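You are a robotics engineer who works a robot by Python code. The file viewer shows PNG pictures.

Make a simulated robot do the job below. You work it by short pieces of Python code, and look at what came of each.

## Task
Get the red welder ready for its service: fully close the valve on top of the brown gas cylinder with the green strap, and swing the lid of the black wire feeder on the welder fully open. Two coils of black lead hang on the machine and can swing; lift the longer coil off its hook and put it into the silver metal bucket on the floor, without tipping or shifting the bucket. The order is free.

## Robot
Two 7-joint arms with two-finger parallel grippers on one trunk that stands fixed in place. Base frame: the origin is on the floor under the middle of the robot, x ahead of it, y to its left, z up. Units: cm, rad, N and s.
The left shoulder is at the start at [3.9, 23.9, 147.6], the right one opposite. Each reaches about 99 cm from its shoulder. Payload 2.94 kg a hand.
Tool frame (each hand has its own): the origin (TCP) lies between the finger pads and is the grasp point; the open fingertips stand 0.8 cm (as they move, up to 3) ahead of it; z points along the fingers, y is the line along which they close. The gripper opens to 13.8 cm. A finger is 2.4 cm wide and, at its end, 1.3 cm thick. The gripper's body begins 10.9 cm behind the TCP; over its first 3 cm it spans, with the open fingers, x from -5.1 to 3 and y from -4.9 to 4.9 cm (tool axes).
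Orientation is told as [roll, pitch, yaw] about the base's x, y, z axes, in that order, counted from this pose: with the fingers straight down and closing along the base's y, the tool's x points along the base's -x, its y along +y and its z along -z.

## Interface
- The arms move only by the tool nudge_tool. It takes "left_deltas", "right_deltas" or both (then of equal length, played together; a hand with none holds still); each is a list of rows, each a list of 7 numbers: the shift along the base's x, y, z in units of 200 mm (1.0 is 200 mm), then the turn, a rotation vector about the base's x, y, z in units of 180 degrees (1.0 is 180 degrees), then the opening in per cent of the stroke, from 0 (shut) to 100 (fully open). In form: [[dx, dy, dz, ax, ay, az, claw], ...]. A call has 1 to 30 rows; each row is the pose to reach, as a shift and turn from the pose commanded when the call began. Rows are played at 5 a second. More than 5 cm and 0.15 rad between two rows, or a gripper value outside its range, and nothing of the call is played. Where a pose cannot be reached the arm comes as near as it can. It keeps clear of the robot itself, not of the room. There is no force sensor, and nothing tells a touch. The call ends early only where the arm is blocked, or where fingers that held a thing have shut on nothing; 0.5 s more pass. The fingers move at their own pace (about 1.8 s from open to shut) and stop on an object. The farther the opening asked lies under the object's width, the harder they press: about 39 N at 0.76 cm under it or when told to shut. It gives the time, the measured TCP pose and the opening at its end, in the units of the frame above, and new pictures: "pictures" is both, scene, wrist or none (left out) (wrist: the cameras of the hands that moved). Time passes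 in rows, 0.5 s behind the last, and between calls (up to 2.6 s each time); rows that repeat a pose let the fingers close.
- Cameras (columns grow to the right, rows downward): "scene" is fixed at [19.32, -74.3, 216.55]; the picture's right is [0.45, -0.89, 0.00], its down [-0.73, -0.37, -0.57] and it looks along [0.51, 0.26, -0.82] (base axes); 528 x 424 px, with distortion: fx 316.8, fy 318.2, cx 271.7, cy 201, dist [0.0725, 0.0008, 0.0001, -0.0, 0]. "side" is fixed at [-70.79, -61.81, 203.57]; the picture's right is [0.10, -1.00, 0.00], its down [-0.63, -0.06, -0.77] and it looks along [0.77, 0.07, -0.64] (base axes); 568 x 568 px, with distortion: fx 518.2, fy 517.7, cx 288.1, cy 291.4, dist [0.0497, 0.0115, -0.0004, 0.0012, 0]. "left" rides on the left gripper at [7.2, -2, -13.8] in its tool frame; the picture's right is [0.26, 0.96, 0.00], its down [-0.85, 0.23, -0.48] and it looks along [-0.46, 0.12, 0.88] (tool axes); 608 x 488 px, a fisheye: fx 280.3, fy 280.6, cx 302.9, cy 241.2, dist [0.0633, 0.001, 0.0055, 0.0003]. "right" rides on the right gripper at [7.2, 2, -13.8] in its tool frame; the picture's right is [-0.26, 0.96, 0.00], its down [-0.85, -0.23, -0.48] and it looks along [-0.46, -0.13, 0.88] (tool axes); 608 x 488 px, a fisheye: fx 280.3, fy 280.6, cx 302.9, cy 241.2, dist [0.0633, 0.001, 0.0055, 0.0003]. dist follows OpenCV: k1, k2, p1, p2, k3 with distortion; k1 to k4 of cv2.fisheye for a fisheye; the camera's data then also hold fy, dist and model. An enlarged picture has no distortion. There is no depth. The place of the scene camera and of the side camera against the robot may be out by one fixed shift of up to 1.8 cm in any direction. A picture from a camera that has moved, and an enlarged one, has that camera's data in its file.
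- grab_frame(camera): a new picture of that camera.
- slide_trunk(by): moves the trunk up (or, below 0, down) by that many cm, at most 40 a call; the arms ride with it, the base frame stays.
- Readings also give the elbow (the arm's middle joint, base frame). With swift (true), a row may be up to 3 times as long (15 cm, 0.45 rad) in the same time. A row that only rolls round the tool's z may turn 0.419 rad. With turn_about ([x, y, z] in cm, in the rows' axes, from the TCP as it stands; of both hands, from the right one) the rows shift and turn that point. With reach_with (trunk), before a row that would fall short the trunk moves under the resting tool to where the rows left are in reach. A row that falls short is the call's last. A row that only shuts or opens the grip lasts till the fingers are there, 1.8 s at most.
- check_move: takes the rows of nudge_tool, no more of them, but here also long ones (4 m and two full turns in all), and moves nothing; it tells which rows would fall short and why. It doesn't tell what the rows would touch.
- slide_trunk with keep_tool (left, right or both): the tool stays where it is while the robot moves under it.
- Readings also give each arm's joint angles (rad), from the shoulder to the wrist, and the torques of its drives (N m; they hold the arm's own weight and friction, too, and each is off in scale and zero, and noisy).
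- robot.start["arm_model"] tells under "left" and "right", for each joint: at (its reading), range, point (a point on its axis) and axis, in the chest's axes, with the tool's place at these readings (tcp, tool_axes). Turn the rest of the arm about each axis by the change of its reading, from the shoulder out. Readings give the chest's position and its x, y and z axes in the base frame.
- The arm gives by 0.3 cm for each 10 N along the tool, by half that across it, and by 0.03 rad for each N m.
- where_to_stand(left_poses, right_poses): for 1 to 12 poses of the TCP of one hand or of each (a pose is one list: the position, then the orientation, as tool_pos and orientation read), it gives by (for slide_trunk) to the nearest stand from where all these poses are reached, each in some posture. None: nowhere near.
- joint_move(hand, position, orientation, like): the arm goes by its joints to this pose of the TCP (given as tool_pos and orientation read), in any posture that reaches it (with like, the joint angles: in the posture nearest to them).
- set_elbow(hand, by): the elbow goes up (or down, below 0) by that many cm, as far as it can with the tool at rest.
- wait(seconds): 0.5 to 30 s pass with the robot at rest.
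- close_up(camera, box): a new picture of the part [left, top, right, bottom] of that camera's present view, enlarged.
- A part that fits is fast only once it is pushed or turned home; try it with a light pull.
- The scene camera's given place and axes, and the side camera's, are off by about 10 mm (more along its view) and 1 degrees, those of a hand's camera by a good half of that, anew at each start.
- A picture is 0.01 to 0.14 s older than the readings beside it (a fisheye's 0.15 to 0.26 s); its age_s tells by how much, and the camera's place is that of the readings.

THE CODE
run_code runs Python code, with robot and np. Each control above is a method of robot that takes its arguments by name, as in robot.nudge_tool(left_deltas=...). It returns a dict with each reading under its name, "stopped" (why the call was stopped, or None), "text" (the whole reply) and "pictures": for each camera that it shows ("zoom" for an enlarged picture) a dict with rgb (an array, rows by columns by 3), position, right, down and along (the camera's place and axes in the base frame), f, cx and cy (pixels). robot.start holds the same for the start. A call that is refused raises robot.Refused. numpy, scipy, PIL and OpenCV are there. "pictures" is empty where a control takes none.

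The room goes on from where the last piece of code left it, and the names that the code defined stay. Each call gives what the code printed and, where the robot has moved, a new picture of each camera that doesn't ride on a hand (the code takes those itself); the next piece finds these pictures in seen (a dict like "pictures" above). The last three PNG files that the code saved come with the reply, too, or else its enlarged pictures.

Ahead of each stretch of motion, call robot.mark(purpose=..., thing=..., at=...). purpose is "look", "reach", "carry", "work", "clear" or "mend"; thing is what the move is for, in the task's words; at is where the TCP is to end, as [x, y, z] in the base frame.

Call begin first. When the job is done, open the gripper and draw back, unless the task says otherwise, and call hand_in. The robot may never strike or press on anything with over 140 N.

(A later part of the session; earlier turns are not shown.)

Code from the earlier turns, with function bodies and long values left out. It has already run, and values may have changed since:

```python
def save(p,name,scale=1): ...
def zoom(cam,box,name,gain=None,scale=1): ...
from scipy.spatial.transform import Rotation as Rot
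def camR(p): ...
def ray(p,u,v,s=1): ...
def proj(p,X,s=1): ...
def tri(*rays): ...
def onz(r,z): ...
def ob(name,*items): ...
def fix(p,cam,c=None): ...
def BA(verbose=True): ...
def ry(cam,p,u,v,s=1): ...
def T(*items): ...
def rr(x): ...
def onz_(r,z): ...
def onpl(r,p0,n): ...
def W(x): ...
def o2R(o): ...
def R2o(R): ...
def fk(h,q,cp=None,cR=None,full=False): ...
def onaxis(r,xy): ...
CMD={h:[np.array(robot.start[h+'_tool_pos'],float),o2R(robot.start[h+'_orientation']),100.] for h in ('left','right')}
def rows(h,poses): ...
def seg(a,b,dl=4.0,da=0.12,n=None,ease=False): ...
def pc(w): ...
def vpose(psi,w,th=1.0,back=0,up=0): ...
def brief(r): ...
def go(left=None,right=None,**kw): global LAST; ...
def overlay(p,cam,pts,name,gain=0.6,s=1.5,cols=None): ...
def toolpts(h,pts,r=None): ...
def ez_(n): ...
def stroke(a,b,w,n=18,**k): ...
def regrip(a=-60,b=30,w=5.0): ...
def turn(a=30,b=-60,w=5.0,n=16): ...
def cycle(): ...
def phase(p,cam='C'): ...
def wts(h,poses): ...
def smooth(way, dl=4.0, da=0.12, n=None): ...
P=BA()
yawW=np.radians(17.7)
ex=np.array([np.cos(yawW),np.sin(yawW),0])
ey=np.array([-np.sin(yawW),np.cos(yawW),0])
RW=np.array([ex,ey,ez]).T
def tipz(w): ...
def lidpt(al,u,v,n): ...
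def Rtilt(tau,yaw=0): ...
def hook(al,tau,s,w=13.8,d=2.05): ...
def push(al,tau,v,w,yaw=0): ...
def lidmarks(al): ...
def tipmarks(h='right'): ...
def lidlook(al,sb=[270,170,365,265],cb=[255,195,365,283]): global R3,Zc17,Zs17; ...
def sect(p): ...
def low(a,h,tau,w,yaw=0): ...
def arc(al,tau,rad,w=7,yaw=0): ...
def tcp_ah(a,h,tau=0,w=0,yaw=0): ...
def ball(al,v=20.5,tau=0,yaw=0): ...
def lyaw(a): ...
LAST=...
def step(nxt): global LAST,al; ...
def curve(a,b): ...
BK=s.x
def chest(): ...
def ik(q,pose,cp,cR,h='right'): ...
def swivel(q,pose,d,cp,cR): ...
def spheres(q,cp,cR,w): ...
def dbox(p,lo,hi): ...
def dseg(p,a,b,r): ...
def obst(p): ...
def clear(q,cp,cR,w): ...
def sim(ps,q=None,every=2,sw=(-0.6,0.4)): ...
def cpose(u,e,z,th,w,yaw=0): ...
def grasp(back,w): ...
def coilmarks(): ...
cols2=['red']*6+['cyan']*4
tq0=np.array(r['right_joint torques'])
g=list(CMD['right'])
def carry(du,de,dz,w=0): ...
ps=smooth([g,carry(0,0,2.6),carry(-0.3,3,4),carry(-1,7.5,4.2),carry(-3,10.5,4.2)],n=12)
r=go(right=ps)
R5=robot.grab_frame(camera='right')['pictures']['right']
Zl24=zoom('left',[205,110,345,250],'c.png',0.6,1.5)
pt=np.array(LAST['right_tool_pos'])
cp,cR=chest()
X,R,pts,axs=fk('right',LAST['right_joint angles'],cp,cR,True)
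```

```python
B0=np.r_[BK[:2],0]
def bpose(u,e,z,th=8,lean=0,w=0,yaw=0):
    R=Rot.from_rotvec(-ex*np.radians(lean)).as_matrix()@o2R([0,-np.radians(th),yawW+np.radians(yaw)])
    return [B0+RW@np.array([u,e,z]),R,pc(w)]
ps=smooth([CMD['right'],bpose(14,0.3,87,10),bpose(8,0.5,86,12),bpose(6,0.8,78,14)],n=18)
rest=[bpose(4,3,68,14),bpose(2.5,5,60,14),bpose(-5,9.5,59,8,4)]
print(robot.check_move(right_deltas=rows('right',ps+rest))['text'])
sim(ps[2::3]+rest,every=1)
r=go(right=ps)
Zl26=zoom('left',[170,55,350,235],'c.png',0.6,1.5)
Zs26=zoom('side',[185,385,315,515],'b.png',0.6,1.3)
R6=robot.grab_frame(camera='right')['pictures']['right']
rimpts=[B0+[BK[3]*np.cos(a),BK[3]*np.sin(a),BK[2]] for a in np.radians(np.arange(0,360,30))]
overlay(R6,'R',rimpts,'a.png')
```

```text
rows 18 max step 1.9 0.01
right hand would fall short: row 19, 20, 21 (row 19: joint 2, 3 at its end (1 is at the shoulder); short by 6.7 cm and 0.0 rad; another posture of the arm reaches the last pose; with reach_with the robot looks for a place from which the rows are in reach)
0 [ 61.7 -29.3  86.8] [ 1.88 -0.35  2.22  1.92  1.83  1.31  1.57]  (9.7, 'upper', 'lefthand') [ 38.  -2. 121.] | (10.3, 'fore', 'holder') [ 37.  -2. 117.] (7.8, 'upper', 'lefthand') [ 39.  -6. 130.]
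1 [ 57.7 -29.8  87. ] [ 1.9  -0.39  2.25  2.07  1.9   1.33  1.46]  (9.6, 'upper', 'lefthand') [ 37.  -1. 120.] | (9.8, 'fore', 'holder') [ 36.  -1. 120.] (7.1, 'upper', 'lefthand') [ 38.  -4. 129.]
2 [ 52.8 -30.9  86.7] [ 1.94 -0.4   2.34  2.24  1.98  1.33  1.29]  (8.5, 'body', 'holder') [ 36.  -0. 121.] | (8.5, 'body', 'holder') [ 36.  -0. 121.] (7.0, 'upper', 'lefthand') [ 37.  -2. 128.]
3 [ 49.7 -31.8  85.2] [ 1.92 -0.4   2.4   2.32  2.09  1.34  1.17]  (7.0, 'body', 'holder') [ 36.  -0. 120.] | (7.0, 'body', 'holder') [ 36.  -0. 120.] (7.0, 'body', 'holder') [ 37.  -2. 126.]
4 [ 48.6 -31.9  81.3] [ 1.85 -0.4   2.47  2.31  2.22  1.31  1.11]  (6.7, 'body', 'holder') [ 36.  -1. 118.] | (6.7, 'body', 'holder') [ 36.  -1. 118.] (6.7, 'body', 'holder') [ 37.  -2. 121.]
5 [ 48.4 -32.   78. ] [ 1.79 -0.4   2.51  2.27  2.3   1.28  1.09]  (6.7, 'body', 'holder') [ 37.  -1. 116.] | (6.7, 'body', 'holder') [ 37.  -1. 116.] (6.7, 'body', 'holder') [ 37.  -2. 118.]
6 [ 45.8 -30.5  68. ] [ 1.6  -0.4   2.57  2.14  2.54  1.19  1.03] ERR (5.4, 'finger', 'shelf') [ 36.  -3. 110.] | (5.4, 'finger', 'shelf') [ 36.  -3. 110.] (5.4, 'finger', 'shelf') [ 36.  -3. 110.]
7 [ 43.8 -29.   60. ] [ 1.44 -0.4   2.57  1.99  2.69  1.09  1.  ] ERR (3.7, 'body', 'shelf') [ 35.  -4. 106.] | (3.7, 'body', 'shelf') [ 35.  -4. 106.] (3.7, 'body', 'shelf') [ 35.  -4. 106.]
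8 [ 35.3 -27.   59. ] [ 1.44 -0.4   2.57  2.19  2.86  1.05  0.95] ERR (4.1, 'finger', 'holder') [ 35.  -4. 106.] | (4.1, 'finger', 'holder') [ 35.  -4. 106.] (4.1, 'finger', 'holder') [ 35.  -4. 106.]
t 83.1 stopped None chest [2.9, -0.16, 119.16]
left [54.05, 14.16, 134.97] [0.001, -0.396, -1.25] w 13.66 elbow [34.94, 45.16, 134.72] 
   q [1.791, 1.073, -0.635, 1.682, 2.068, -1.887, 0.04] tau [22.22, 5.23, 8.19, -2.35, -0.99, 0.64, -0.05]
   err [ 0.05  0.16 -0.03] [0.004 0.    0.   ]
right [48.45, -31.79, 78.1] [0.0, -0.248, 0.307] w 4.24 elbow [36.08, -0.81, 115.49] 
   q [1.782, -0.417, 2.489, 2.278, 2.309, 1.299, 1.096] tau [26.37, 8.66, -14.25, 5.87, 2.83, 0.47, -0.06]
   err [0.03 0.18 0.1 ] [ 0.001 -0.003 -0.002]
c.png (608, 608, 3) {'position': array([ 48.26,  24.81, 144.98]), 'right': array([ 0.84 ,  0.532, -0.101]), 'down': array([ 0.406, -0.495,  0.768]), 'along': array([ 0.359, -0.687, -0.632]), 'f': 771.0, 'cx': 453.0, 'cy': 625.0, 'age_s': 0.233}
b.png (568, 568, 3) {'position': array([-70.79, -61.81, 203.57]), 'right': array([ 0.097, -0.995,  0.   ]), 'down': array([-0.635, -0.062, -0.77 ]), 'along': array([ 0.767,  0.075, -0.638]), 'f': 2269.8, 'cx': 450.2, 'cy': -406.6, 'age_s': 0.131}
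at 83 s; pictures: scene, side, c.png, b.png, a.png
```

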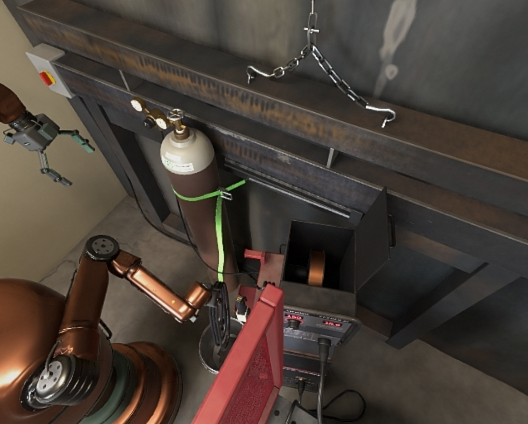

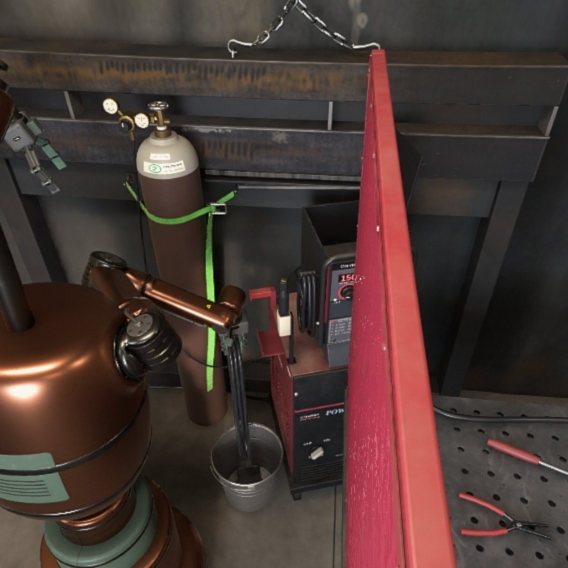

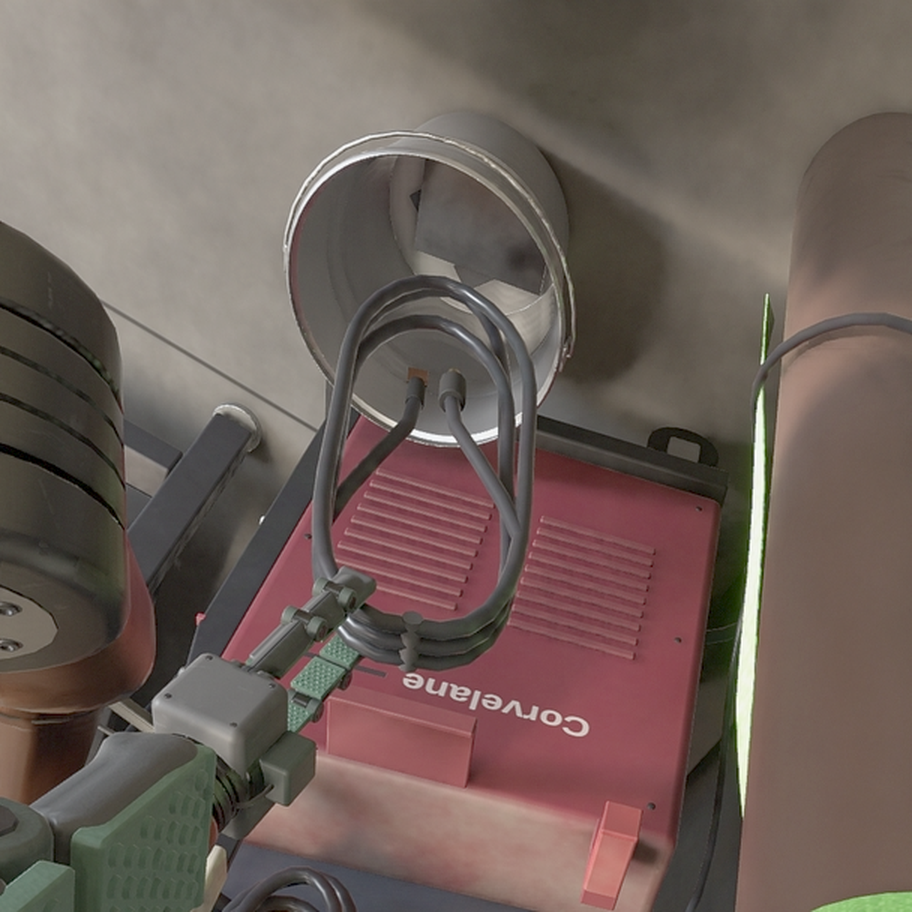

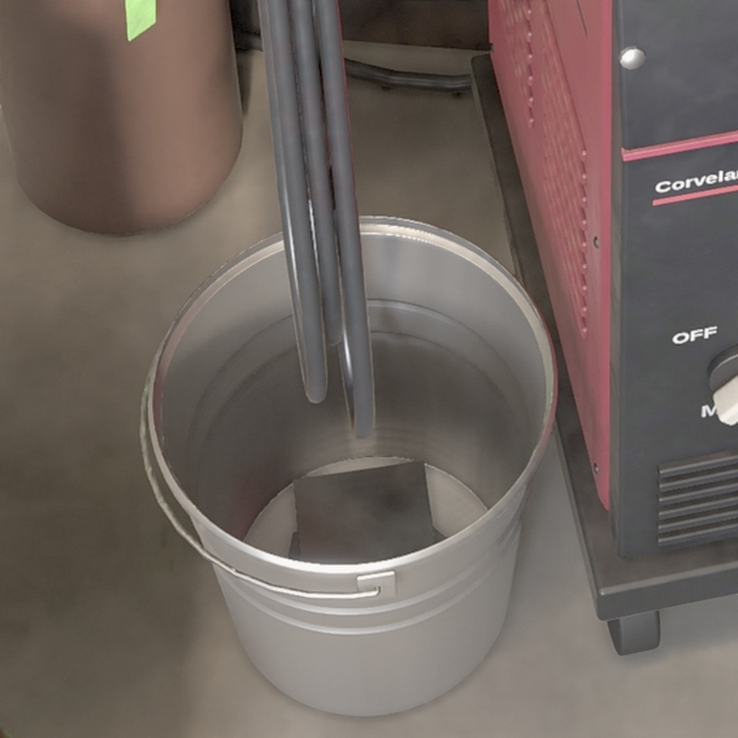

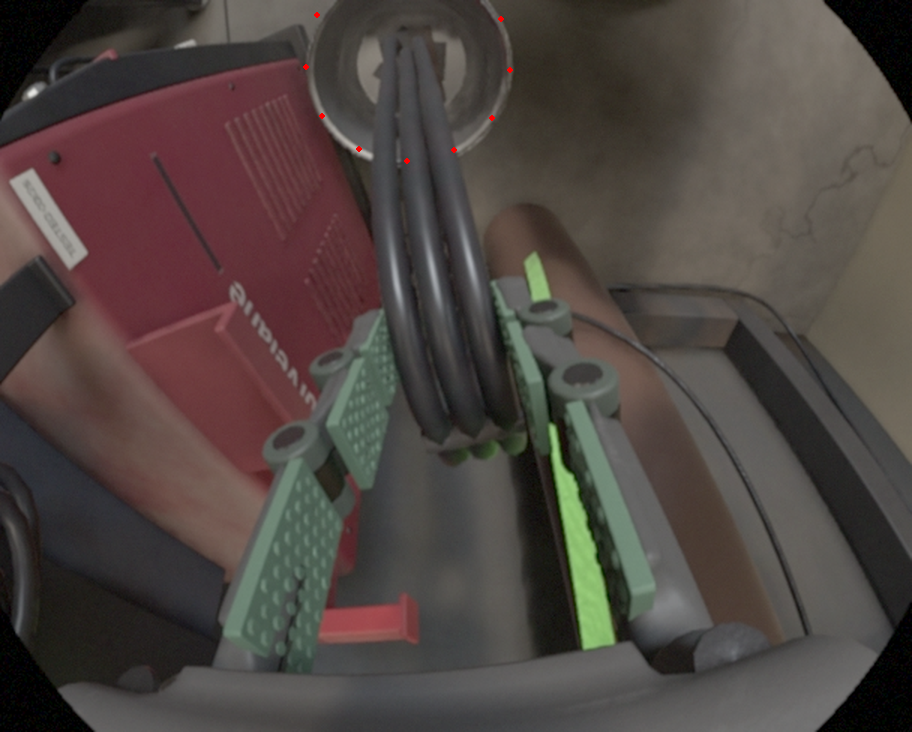

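```python
pt=np.array(LAST['right_tool_pos'])
for uv in [(413,624),(325,500),(345,370),(365,315),(395,289),(425,281),(465,292),(505,330),(527,390),(520,540)]:
    print(uv,((onpl(ry('L',Zl26,*uv,1.5),pt+ey*1.45,ey)-pt)@RW).round(1))
for uv in [(385,305),(410,293),(435,290),(470,305),(500,350)]:
    print('in',uv,((onpl(ry('L',Zl26,*uv,1.5),pt-ey*1.45,ey)-pt)@RW).round(1))
for uv in [(315,394),(363,428)]:
    print('side',uv,((onpl(ry('S',Zs26,*uv,1.3),pt-ex*7,ex)-pt)@RW).round(1))
def ypose(t,n,z,th,lean,yaw,w=0):
    Rz=Rot.from_euler('z',yaw,degrees=True).as_matrix(); p=bpose(t,n,z,th,lean,w)
    return [B0+Rz@(p[0]-B0),Rz@p[1],p[2]]
for yaw in (20,30,40,50,60,75):
    ps=[ypose(3.5,1.5,72,15,0,yaw*0.6),ypose(3,4,64,15,0,yaw),ypose(2.5,5,59.5,15,0,yaw),ypose(-4.5,10.5,59.3,15,5.5,yaw),ypose(-6,11.5,67,15,5.5,yaw),ypose(-6,10,78,15,0,yaw)]
    print(yaw,robot.check_move(right_deltas=rows('right',ps))['text'])
    if yaw in (40,60): sim([[p[0],p[1],pc(7)] for p in ps],every=1,sw=())
```

```text
(413, 624) [ 4.7  1.5 -0.4]
(325, 500) [ -4.9   1.5 -12.1]
(345, 370) [ -8.8   1.5 -31.6]
(365, 315) [ -9.9   1.4 -42.2]
(395, 289) [ -8.8   1.5 -48.9]
(425, 281) [ -6.8   1.5 -52.5]
(465, 292) [ -2.9   1.5 -52.8]
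(505, 330) [  2.2   1.5 -47.6]
(527, 390) [  6.2   1.5 -37.6]
(520, 540) [  9.9   1.5 -14.1]
in (385, 305) [-10.2  -1.4 -51.3]
in (410, 293) [ -8.7  -1.4 -55.4]
in (435, 290) [ -6.7  -1.4 -57.8]
in (470, 305) [ -2.9  -1.4 -56.9]
in (500, 350) [  1.7  -1.4 -49.5]
side (315, 394) [ -7.    1.7 -51.5]
side (363, 428) [ -7.   -1.3 -56.6]
20 right hand would fall short: row 2, 3, 4, 5, 6 (row 2: joint 2, 3 at its end (1 is at the shoulder); short by 5.4 cm and 0.087 rad; another posture of the arm reaches the last pose; with reach_with the robot looks for a place from which the rows are in reach)
30 right hand would fall short: row 2, 3, 4, 5, 6 (row 2: joint 2, 3 at its end (1 is at the shoulder); short by 3.5 cm and 0.07 rad; another posture of the arm reaches the last pose; with reach_with the robot looks for a place from which the rows are in reach)
40 right hand would fall short: row 4, 5, 6 (row 4: joint 2, 3 at its end (1 is at the shoulder); short by 6.6 cm and 0.087 rad; another posture of the arm reaches the last pose; with reach_with the robot looks for a place from which the rows are in reach)
0 [ 44.6 -31.1  72. ] [ 1.62 -0.4   2.51  2.23  2.4   1.38  0.62]  (4.8, 'finger', 'shelf') [ 36.  -3. 111.] |
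1 [ 41.2 -29.9  64. ] [ 1.46 -0.4   2.55  2.1   2.47  1.34  0.32]  (6.8, 'body', 'shelf') [ 35.  -4. 106.] |
2 [ 40.1 -29.8  59.5] [ 1.37 -0.39  2.57  2.    2.54  1.28  0.3 ]  (7.5, 'body', 'shelf') [ 35.  -5. 104.] |
3 [ 31.7 -32.7  59.3] [ 1.21 -0.4   2.57  2.13  2.82  1.43  0.1 ] ERR (11.4, 'body', 'holder') [32. -7. 99.] |
4 [ 30.  -33.5  67. ] [ 1.3  -0.4   2.57  2.37  2.76  1.6   0.06] ERR (11.6, 'finger', 'holder') [ 34.  -6. 101.] |
5 [ 31.3 -34.3  78. ] [ 1.45 -0.38  2.38  2.51  2.35  1.79  0.08] ERR (10.1, 'body', 'holder') [ 36.  -5. 106.] |
50 right hand would fall short: row 6 (row 6: joint 3, 4 at its end (1 is at the shoulder); short by 0.8 cm and 0.0 rad; another posture of the arm reaches the last pose; with reach_with the robot looks for a place from which the rows are in reach)
60 every row is in reach
0 [ 43.8 -30.8  72. ] [ 1.59 -0.4   2.47  2.22  2.34  1.44  0.44]  (5.5, 'finger', 'shelf') [ 36.  -3. 110.] |
1 [ 39.7 -30.8  64. ] [ 1.39 -0.4   2.43  2.08  2.37  1.43  0.04]  (5.6, 'wrist', 'holder') [ 35.  -5. 104.] |
2 [ 38.6 -31.   59.5] [ 1.3  -0.38  2.45  1.98  2.43  1.37  0.02]  (6.1, 'wrist', 'holder') [ 34.  -7. 102.] |
3 [ 31.7 -36.7  59.3] [ 1.16 -0.3   2.49  2.07  2.61  1.51 -0.23]  (9.4, 'body', 'welder') [ 34. -10.  98.] |
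4 [ 30.4 -38.   67. ] [ 1.23 -0.29  2.44  2.29  2.52  1.68 -0.29]  (10.5, 'body', 'holder') [ 35. -10. 100.] |
5 [ 31.9 -38.3  78. ] [ 1.39 -0.26  2.22  2.46  2.13  1.82 -0.27]  (7.6, 'body', 'holder') [ 38. -10. 105.] |
75 every row is in reach
at 83 s; pictures: scene, side
```

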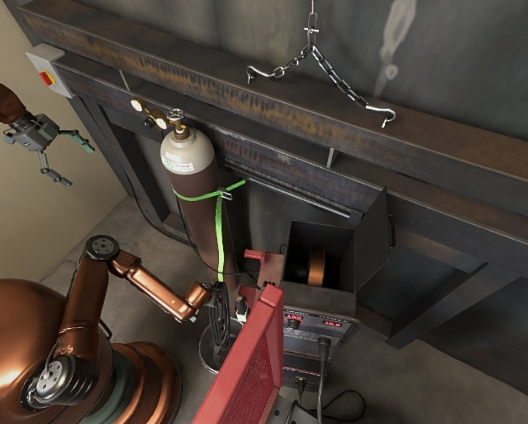

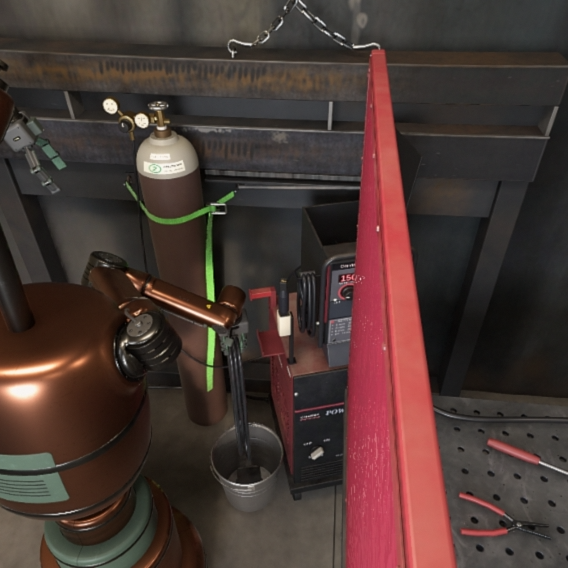

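```python
YW=60
ps=smooth([CMD['right'],ypose(4.4,1.6,71.5,14,0,36),ypose(3.6,3.8,65,14,0,57),ypose(3.7,4.6,61.8,14,0,YW)],n=18)
rest=[ypose(3.7,4.6,59,14,0,YW),ypose(-1.3,12.2,58.5,14,7.5,YW)]
print(robot.check_move(right_deltas=rows('right',ps+rest))['text'])
chk=robot.check_move(right_deltas=rows('right',ps+rest))['text']
sim([[p[0],p[1],pc(4.3)] for p in ps[2::3]+rest],every=1,sw=(0.3,))
if 'every row' in chk:
    robot.mark(purpose='carry',thing='longer coil of black lead',at=rest[-1][0].round(1).tolist())
    r=go(right=ps)
    Zl26=zoom('left',[170,50,320,200],'c.png',0.6,1.5)
    Zs26=zoom('side',[160,335,340,515],'b.png',0.6,1.5)
    Zc26=zoom('scene',[165,280,275,390],'a.png',0.6,1.8)
```

```text
rows 18 max step 1.49 0.083
every row is in reach
0 [ 47.9 -31.4  77.2] [ 1.78 -0.4   2.52  2.27  2.31  1.3   0.96]  (5.4, 'finger', 'shelf') [ 37.  -1. 116.] | (5.4, 'finger', 'shelf') [ 37.  -2. 117.]
1 [ 46.7 -30.6  75.3] [ 1.73 -0.4   2.52  2.25  2.32  1.34  0.76]  (6.0, 'finger', 'shelf') [ 37.  -2. 114.] | (6.0, 'finger', 'shelf') [ 37.  -2. 116.]
2 [ 44.9 -30.1  72.6] [ 1.66 -0.4   2.52  2.22  2.33  1.37  0.53]  (6.6, 'wrist', 'holder') [ 37.  -3. 112.] | (6.6, 'wrist', 'holder') [ 37.  -3. 113.]
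3 [ 42.7 -30.1  69.3] [ 1.57 -0.4   2.5   2.18  2.33  1.4   0.28]  (6.2, 'wrist', 'holder') [ 36.  -3. 109.] | (6.2, 'wrist', 'holder') [ 37.  -4. 111.]
4 [ 40.5 -30.1  65.5] [ 1.47 -0.4   2.49  2.12  2.36  1.39  0.09]  (6.4, 'wrist', 'holder') [ 36.  -4. 107.] | (6.4, 'wrist', 'holder') [ 37.  -5. 108.]
5 [ 39.2 -30.   61.8] [ 1.4  -0.4   2.5   2.05  2.4   1.35  0.03]  (6.8, 'wrist', 'holder') [ 35.  -5. 104.] | (6.8, 'wrist', 'holder') [ 36.  -6. 106.]
6 [ 39.2 -30.   59. ] [ 1.35 -0.39  2.5   1.97  2.42  1.3   0.03]  (6.8, 'wrist', 'holder') [ 35.  -6. 103.] | (6.8, 'wrist', 'holder') [ 36.  -7. 104.]
7 [ 30.7 -33.2  58.5] [ 1.19 -0.4   2.57  2.11  2.74  1.45 -0.25]  (13.3, 'body', 'holder') [32. -7. 98.] | (13.3, 'body', 'holder') [32. -7. 98.]
t 87.8 stopped None chest [2.89, -0.15, 119.14]
left [54.03, 14.16, 134.98] [0.001, -0.396, -1.25] w 13.66 elbow [34.94, 45.16, 134.72] 
   q [1.791, 1.073, -0.635, 1.682, 2.068, -1.887, 0.042] tau [22.32, 4.99, 8.23, -2.16, -0.99, 0.61, -0.08]
   err [ 0.03  0.16 -0.02] [0.004 0.    0.   ]
right [39.3, -29.8, 61.92] [0.01, -0.241, 1.356] w 4.24 elbow [34.49, -4.53, 104.24] 
   q [1.393, -0.412, 2.48, 2.049, 2.386, 1.358, 0.047] tau [23.12, 6.32, -9.96, 8.66, 2.15, 1.33, -0.11]
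   err [0.06 0.16 0.12] [-0.001  0.01   0.002]
c.png (608, 608, 3) {'position': array([ 48.23,  24.82, 144.98]), 'right': array([ 0.84 ,  0.533, -0.101]), 'down': array([ 0.406, -0.495,  0.768]), 'along': array([ 0.359, -0.687, -0.632]), 'f': 879.1, 'cx': 529.7, 'cy': 737.8, 'age_s': 0.234}
b.png (568, 568, 3) {'position': array([-70.79, -61.81, 203.57]), 'right': array([ 0.097, -0.995,  0.   ]), 'down': array([-0.635, -0.062, -0.77 ]), 'along': array([ 0.767,  0.075, -0.638]), 'f': 1638.7, 'cx': 404.1, 'cy': -135.7, 'age_s': 0.133}
a.png (425, 528, 3) {'position': array([ 19.32, -74.3 , 216.55]), 'right': array([ 0.454, -0.891,  0.   ]), 'down': array([-0.73 , -0.372, -0.573]), 'along': array([ 0.511,  0.26 , -0.819]), 'f': 1271.0, 'cx': 468.7, 'cy': -311.9, 'age_s': 0.108}
at 88 s; pictures: scene, side, c.png, b.png, a.png
```

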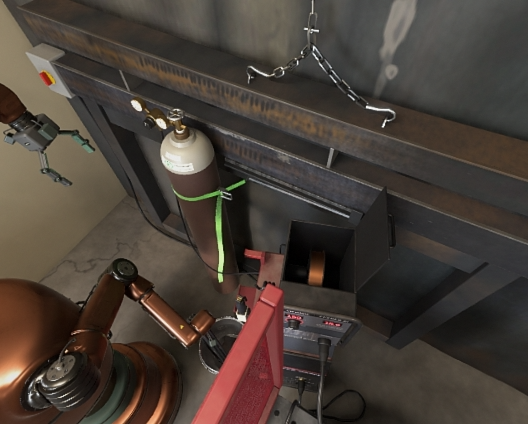

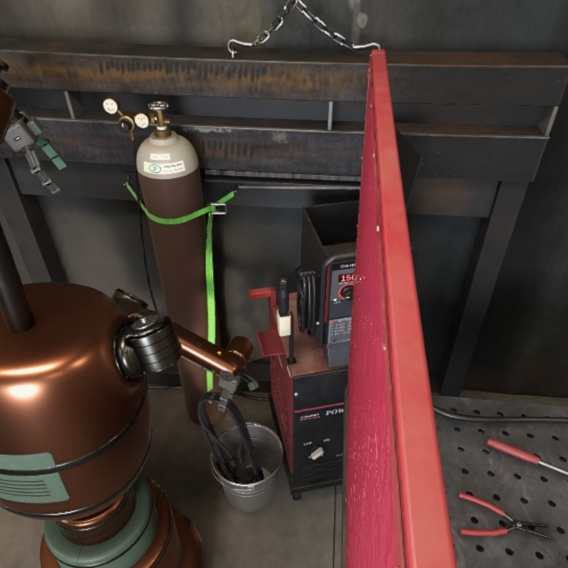

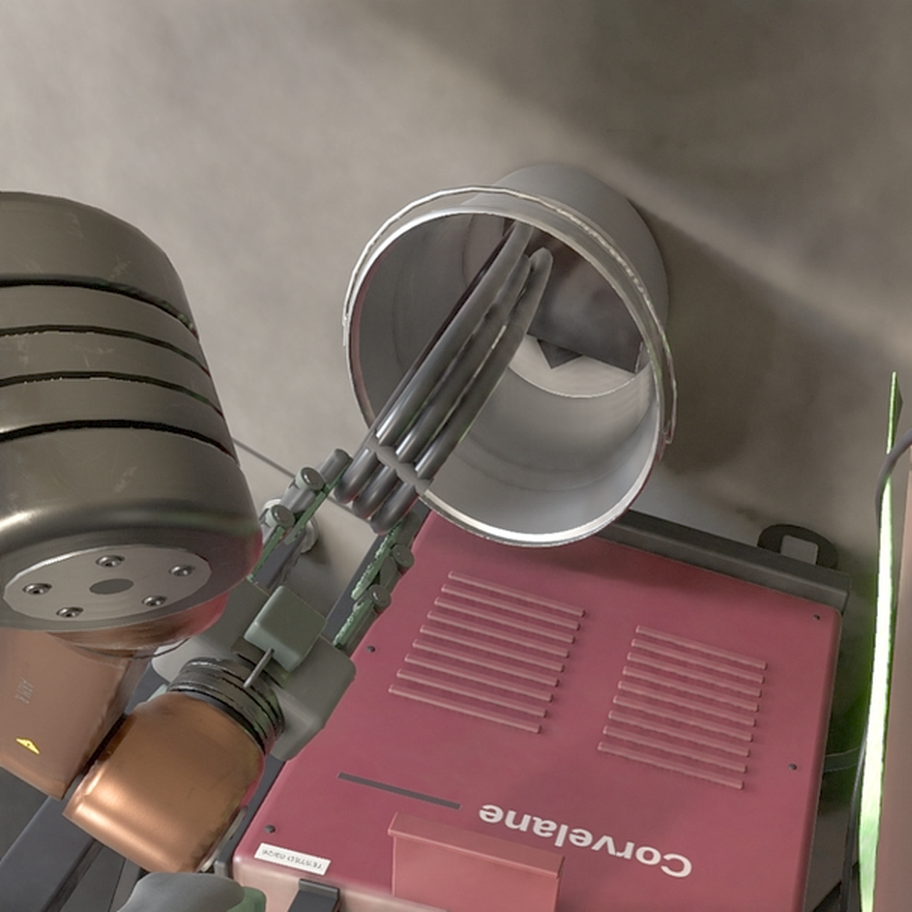

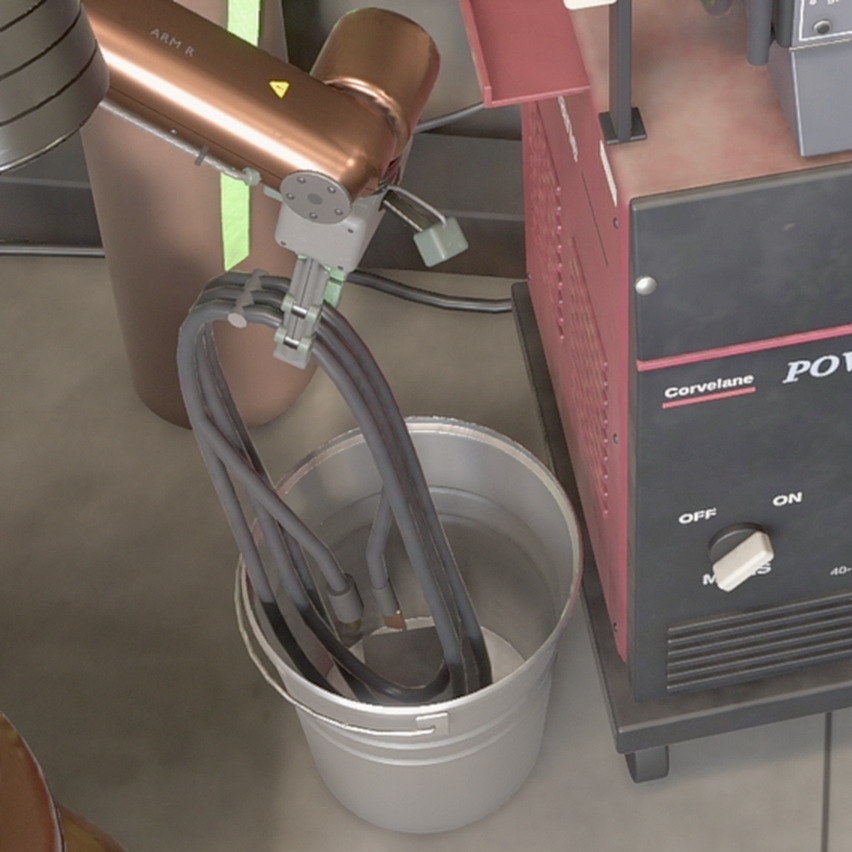

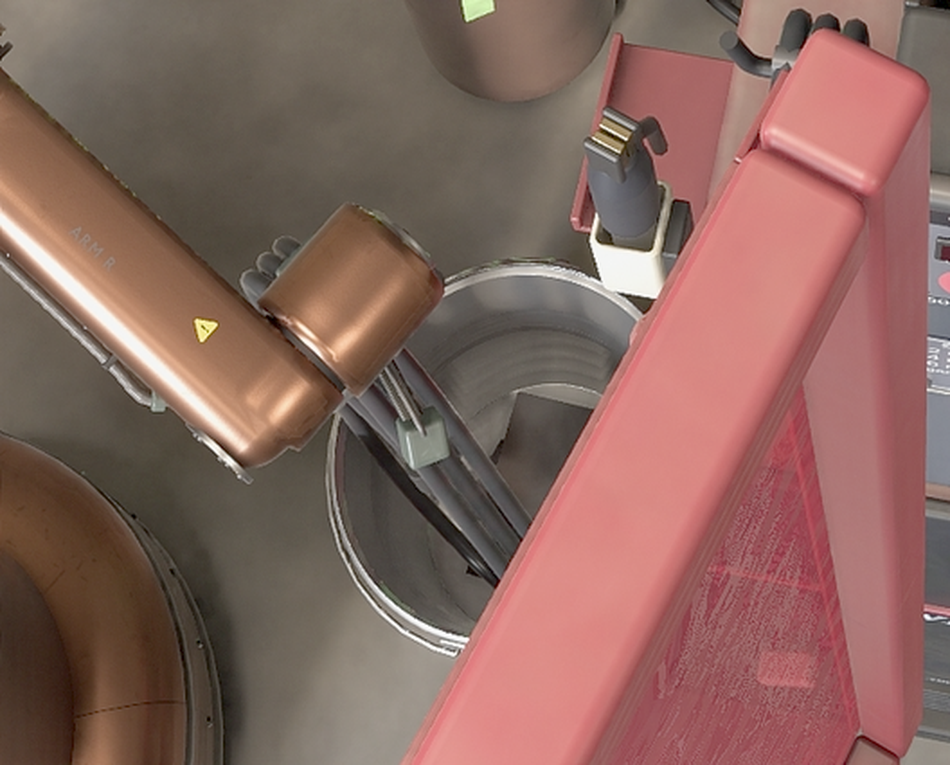

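```python
cp,cR=chest()
X,R,pts,axs=fk('right',LAST['right_joint angles'],cp,cR,True)
Jz=np.array([np.cross(a,(X-p)/100)[2] for p,a in zip(pts,axs)]); print(Jz)
tq=np.array(LAST['right_joint torques'])
for z in (60.4,59.6,58.8,58.0):
    p=ypose(3.7,4.6,z,14,0,YW)
    r=robot.nudge_tool(right_deltas=rows('right',seg(CMD['right'],p,n=2))); LAST=r; CMD['right']=p
    d=np.array(r['right_joint torques'])-tq
    F=(d[2:]@Jz[2:])/(Jz[2:]@Jz[2:])
    print(z,r['stopped'],np.array(r['right_tool_pos'])-p[0],d,F)
    if r['stopped'] or F<-7 or r['right_tool_pos'][2]-z>0.45: break
Zl26=zoom('left',[205,55,290,140],'c.png',0.6,1.3)
Zs26=zoom('side',[160,335,340,515],'b.png',0.6,1.5)
Zr26=zoom('right',[170,0,370,200],'a.png',0.6,1.3)
```

```text
[ 0.326  0.107 -0.226  0.147  0.059  0.061  0.   ]
60.4 None [0.151 0.022 0.63 ] [-4.09 -1.04  1.79 -1.14 -0.7  -1.09 -0.05] -8.498671289863553
c.png (608, 608, 3) {'position': array([ 48.23,  24.8 , 145.01]), 'right': array([ 0.84 ,  0.533, -0.1  ]), 'down': array([ 0.406, -0.496,  0.767]), 'along': array([ 0.36 , -0.685, -0.633]), 'f': 1484.0, 'cx': 645.2, 'cy': 1162.7, 'age_s': 0.235}
b.png (568, 568, 3) {'position': array([-70.79, -61.81, 203.57]), 'right': array([ 0.097, -0.995,  0.   ]), 'down': array([-0.635, -0.062, -0.77 ]), 'along': array([ 0.767,  0.075, -0.638]), 'f': 1638.7, 'cx': 404.1, 'cy': -135.7, 'age_s': 0.133}
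a.png (608, 608, 3) {'position': array([ 35.19, -39.57,  72.59]), 'right': array([-0.889,  0.454,  0.063]), 'down': array([0.376, 0.642, 0.668]), 'along': array([ 0.263,  0.617, -0.742]), 'f': 596.9, 'cx': 404.6, 'cy': 696.4, 'age_s': 0.186}
at 89 s; pictures: scene, side, c.png, b.png, a.png
```

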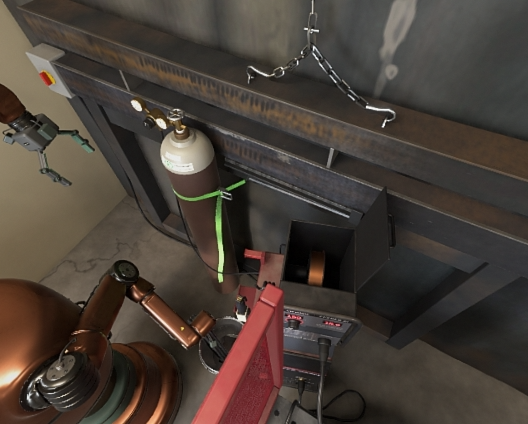

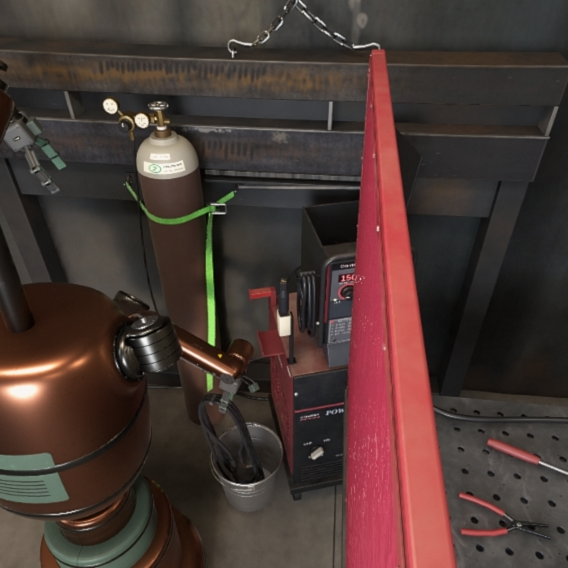

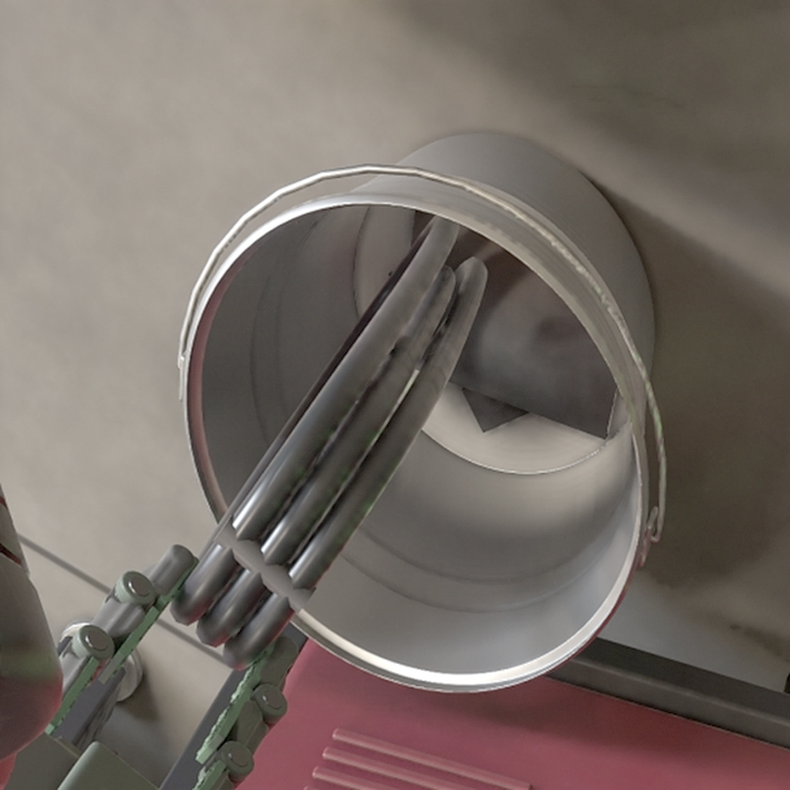

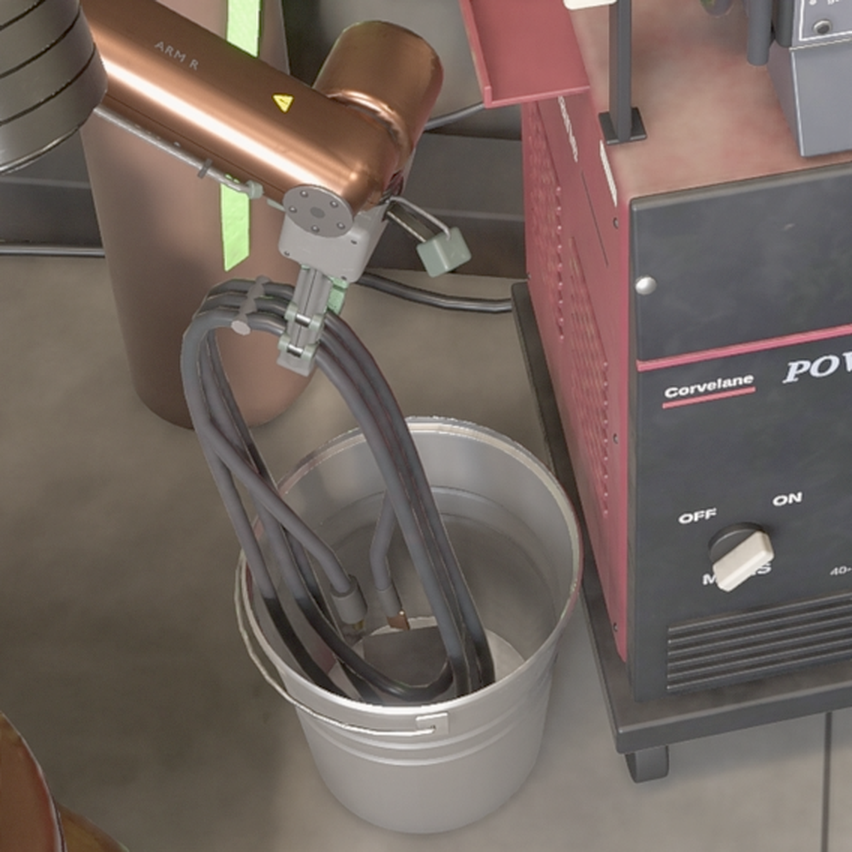

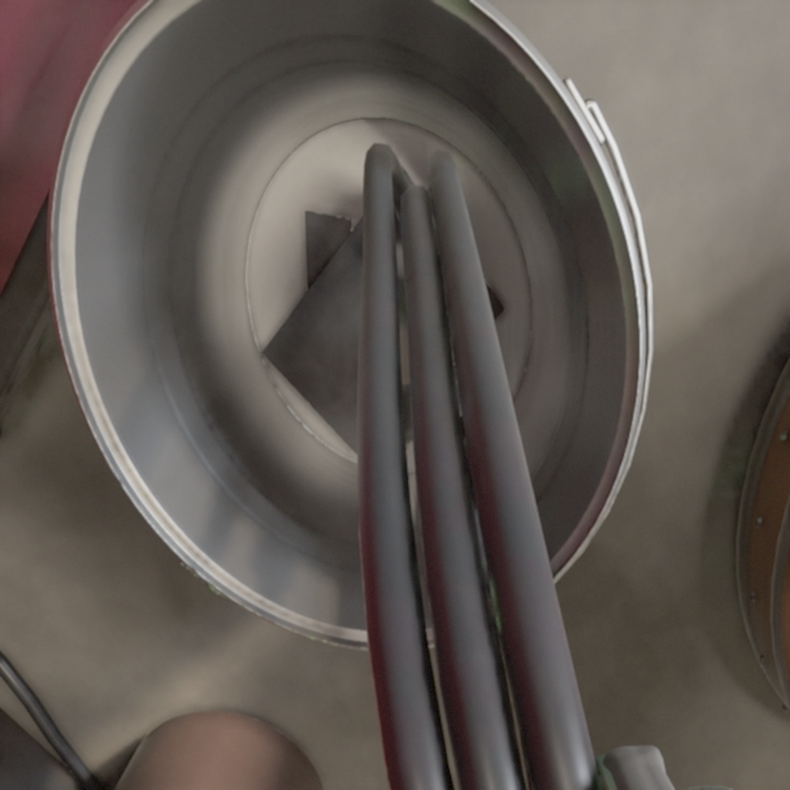

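```python
RB=Rot.from_euler('z',YW,degrees=True).as_matrix()@RW
def tb(X): return ((X-B0)@RB).round(1)
pt=np.array(LAST['right_tool_pos']); print('tcp',tb(pt))
for z in (3,5,7): print('L foot',tb(onz_(ry('L',Zl26,473,268,1.3),z)))
for z in (9,12,15): print('R inner front',tb(onz_(ry('R',Zr26,380,157,1.3),z)))
for z in (15,18,21): print('R outer front',tb(onz_(ry('R',Zr26,443,165,1.3),z)))
print('rim inner',[ (tb(X),np.hypot(*tb(X)[:2]).round(1)) for X in [onz_(ry('R',Zr26,*uv,1.3),25.2) for uv in ((55,280),(640,300),(340,640),(590,510))]])
print('bottom',[ (tb(X),np.hypot(*tb(X)[:2]).round(1)) for X in [onz_(ry('R',Zr26,*uv,1.3),0.8) for uv in ((246,270),(533,310),(375,118))]])
for uv in [(240,328),(380,450),(430,580),(456,660),(262,590),(225,490),(305,665)]:
    print(uv,tb(onpl(ry('S',Zs26,*uv,1.5),pt+RB[:,1]*1.45,RB[:,1])))
for uv in [(487,660),(465,600)]:
    print('in',uv,tb(onpl(ry('S',Zs26,*uv,1.5),pt-RB[:,1]*1.45,RB[:,1])))
print([tb(P[k]) for k in ('pl1','pl2','pl3','pl4')])
```

```text
tcp [ 3.8  4.5 61. ]
L foot [1.6 3.2 3. ]
L foot [2.5 3.2 5. ]
L foot [3.3 3.3 7. ]
R inner front [-7.8  2.8  9. ]
R inner front [-7.7  3.  12. ]
R inner front [-7.6  3.2 15. ]
R outer front [-6.5  6.2 15. ]
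R outer front [-6.5  6.2 18. ]
R outer front [-6.4  6.2 21. ]
rim inner [(array([ -7. , -11.8,  25.2]), np.float64(13.7)), (array([ 0.4, 13.8, 25.2]), np.float64(13.8)), (array([11.9, -6.3, 25.2]), np.float64(13.5)), (array([ 8.8,  9.8, 25.2]), np.float64(13.2))]
bottom [(array([-5.1, -8.7,  0.8]), np.float64(10.1)), (array([ 2.1, 10.1,  0.8]), np.float64(10.3)), (array([-9.9,  2.7,  0.8]), np.float64(10.3))]
(240, 328) [ 9.3  5.9 58.8]
(380, 450) [-1.   5.9 48.4]
(430, 580) [-4.2  5.9 32.9]
(456, 660) [-5.9  5.9 22.3]
(262, 590) [11.   5.9 24.3]
(225, 490) [12.9  5.9 37.3]
(305, 665) [ 8.   5.9 14.5]
in (487, 660) [-7.4  3.  18.5]
in (465, 600) [-5.8  3.  26.5]
[array([ 8.1, -5.3,  1.3]), array([-0.6, -9.8,  1.3]), array([-7.4,  3.5,  2. ]), array([1.4, 8. , 1.7])]
at 89 s; pictures: none, as the robot has not moved
```

```python
def piv(s,w=0):
    a=np.radians(6.3*s); l=np.radians(8.2*s)
    t=-1.7-4.5*a+5.4*np.cos(a)-54.1*np.sin(a); h=4.5+54.1*np.cos(a)+5.4*np.sin(a)
    return ypose(t,3.1+1.5*np.cos(l)+h*np.sin(l),1.8+h*np.cos(l)-1.5*np.sin(l)-0.1*min(1,4*s),14+3*s,8.2*s,YW,w)
ps=[piv(s) for s in ez_(10)]
print([tb(p[0]) for p in ps[::3]])
e=piv(1,8)
up=[[e[0]-e[1][:,2]*d,e[1],pc(8)] for d in (4,8,12,16)]
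chk=robot.check_move(right_deltas=rows('right',ps+up))['text']; print(chk)
sim([[p[0],p[1],pc(8)] for p in ps[3::3]+up],every=1,sw=(0.3,))
```

```text
[array([ 3.3,  5.1, 60.4]), array([ 1.3,  7.7, 60.3]), array([-1.1, 10.9, 60.1]), array([-2.8, 13. , 59.8])]
every row is in reach
0 [ 35.7 -31.6  60.3] [ 1.3  -0.39  2.51  2.07  2.53  1.42 -0.1 ]  (8.8, 'wrist', 'holder') [ 34.  -6. 101.] | (8.8, 'wrist', 'holder') [ 35.  -7. 102.]
1 [ 32.1 -33.4  60.1] [ 1.22 -0.35  2.54  2.12  2.64  1.51 -0.23]  (11.6, 'body', 'holder') [33. -8. 99.] | (11.5, 'body', 'holder') [ 34.  -8. 100.]
2 [ 29.7 -34.5  59.8] [ 1.16 -0.33  2.56  2.13  2.71  1.57 -0.31]  (12.5, 'body', 'welder') [33. -9. 98.] | (12.5, 'body', 'welder') [33. -9. 98.]
3 [ 28.9 -35.5  63.5] [ 1.18 -0.31  2.53  2.24  2.67  1.66 -0.34]  (12.5, 'body', 'welder') [ 34. -10.  98.] | (12.5, 'body', 'welder') [ 34. -10.  99.]
4 [ 28.1 -36.5  67.3] [ 1.2  -0.29  2.5   2.34  2.61  1.76 -0.38]  (13.0, 'finger', 'holder') [ 34. -10.  99.] | (13.0, 'finger', 'holder') [ 36. -11. 101.]
5 [ 27.3 -37.6  71.1] [ 1.21 -0.26  2.45  2.43  2.54  1.86 -0.42]  (12.9, 'finger', 'welder') [ 35. -11.  99.] | (12.8, 'finger', 'welder') [ 38. -13. 103.]
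6 [ 26.5 -38.6  74.9] [ 1.21 -0.22  2.38  2.51  2.44  1.96 -0.47]  (12.9, 'finger', 'welder') [ 36. -13. 100.] | (12.8, 'finger', 'welder') [ 41. -16. 106.]
at 89 s; pictures: scene, side
```

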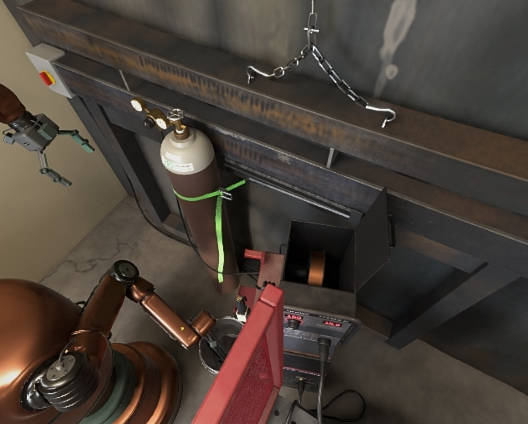

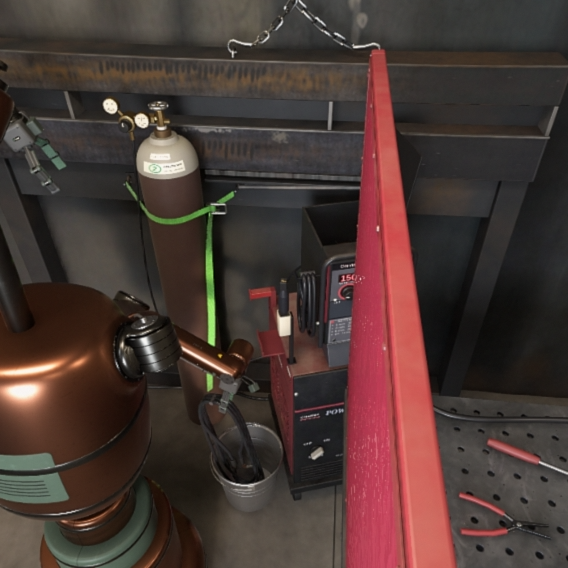

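```python
robot.mark(purpose='carry',thing='longer coil of black lead',at=ps[-1][0].round(1).tolist())
r=go(right=ps)
def blook():
    global Zl26,Zs26,Zr26
    Zl26=zoom('left',[195,55,290,150],'c.png',0.6,1.3)
    Zs26=zoom('side',[160,355,330,525],'b.png',0.6,1.5)
    Zr26=zoom('right',[170,0,370,200],'a.png',0.6,1.3)
blook()
```

```text
t 91.2 stopped None chest [2.87, 0.12, 119.12]
left [54.0, 14.26, 135.0] [0.001, -0.398, -1.248] w 13.66 elbow [34.94, 45.16, 134.72] 
   q [1.789, 1.073, -0.635, 1.682, 2.066, -1.887, 0.04] tau [22.6, 4.91, 8.25, -2.48, -0.95, 0.69, -0.08]
   err [0.   0.26 0.  ] [ 0.002 -0.     0.002]
right [29.69, -34.24, 60.62] [-0.152, -0.299, 1.414] w 4.24 elbow [32.94, -9.06, 97.93] 
   q [1.168, -0.333, 2.555, 2.15, 2.7, 1.587, -0.321] tau [11.25, 5.79, -4.61, 9.45, 1.3, -1.17, 0.38]
   err [0.02 0.25 0.87] [ 0.005 -0.003  0.014]
c.png (608, 608, 3) {'position': array([ 48.22,  24.91, 144.97]), 'right': array([ 0.839,  0.534, -0.1  ]), 'down': array([ 0.407, -0.496,  0.767]), 'along': array([ 0.36 , -0.685, -0.634]), 'f': 1334.2, 'cx': 641.2, 'cy': 1054.3, 'age_s': 0.235}
b.png (568, 568, 3) {'position': array([-70.79, -61.81, 203.57]), 'right': array([ 0.097, -0.995,  0.   ]), 'down': array([-0.635, -0.062, -0.77 ]), 'along': array([ 0.767,  0.075, -0.638]), 'f': 1736.1, 'cx': 427.9, 'cy': -210.3, 'age_s': 0.134}
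a.png (608, 608, 3) {'position': array([ 24.12, -44.36,  71.24]), 'right': array([-0.896,  0.439, -0.064]), 'down': array([0.257, 0.631, 0.732]), 'along': array([ 0.362,  0.64 , -0.678]), 'f': 596.9, 'cx': 404.6, 'cy': 696.4, 'age_s': 0.186}
at 91 s; pictures: scene, side, c.png, b.png, a.png
```

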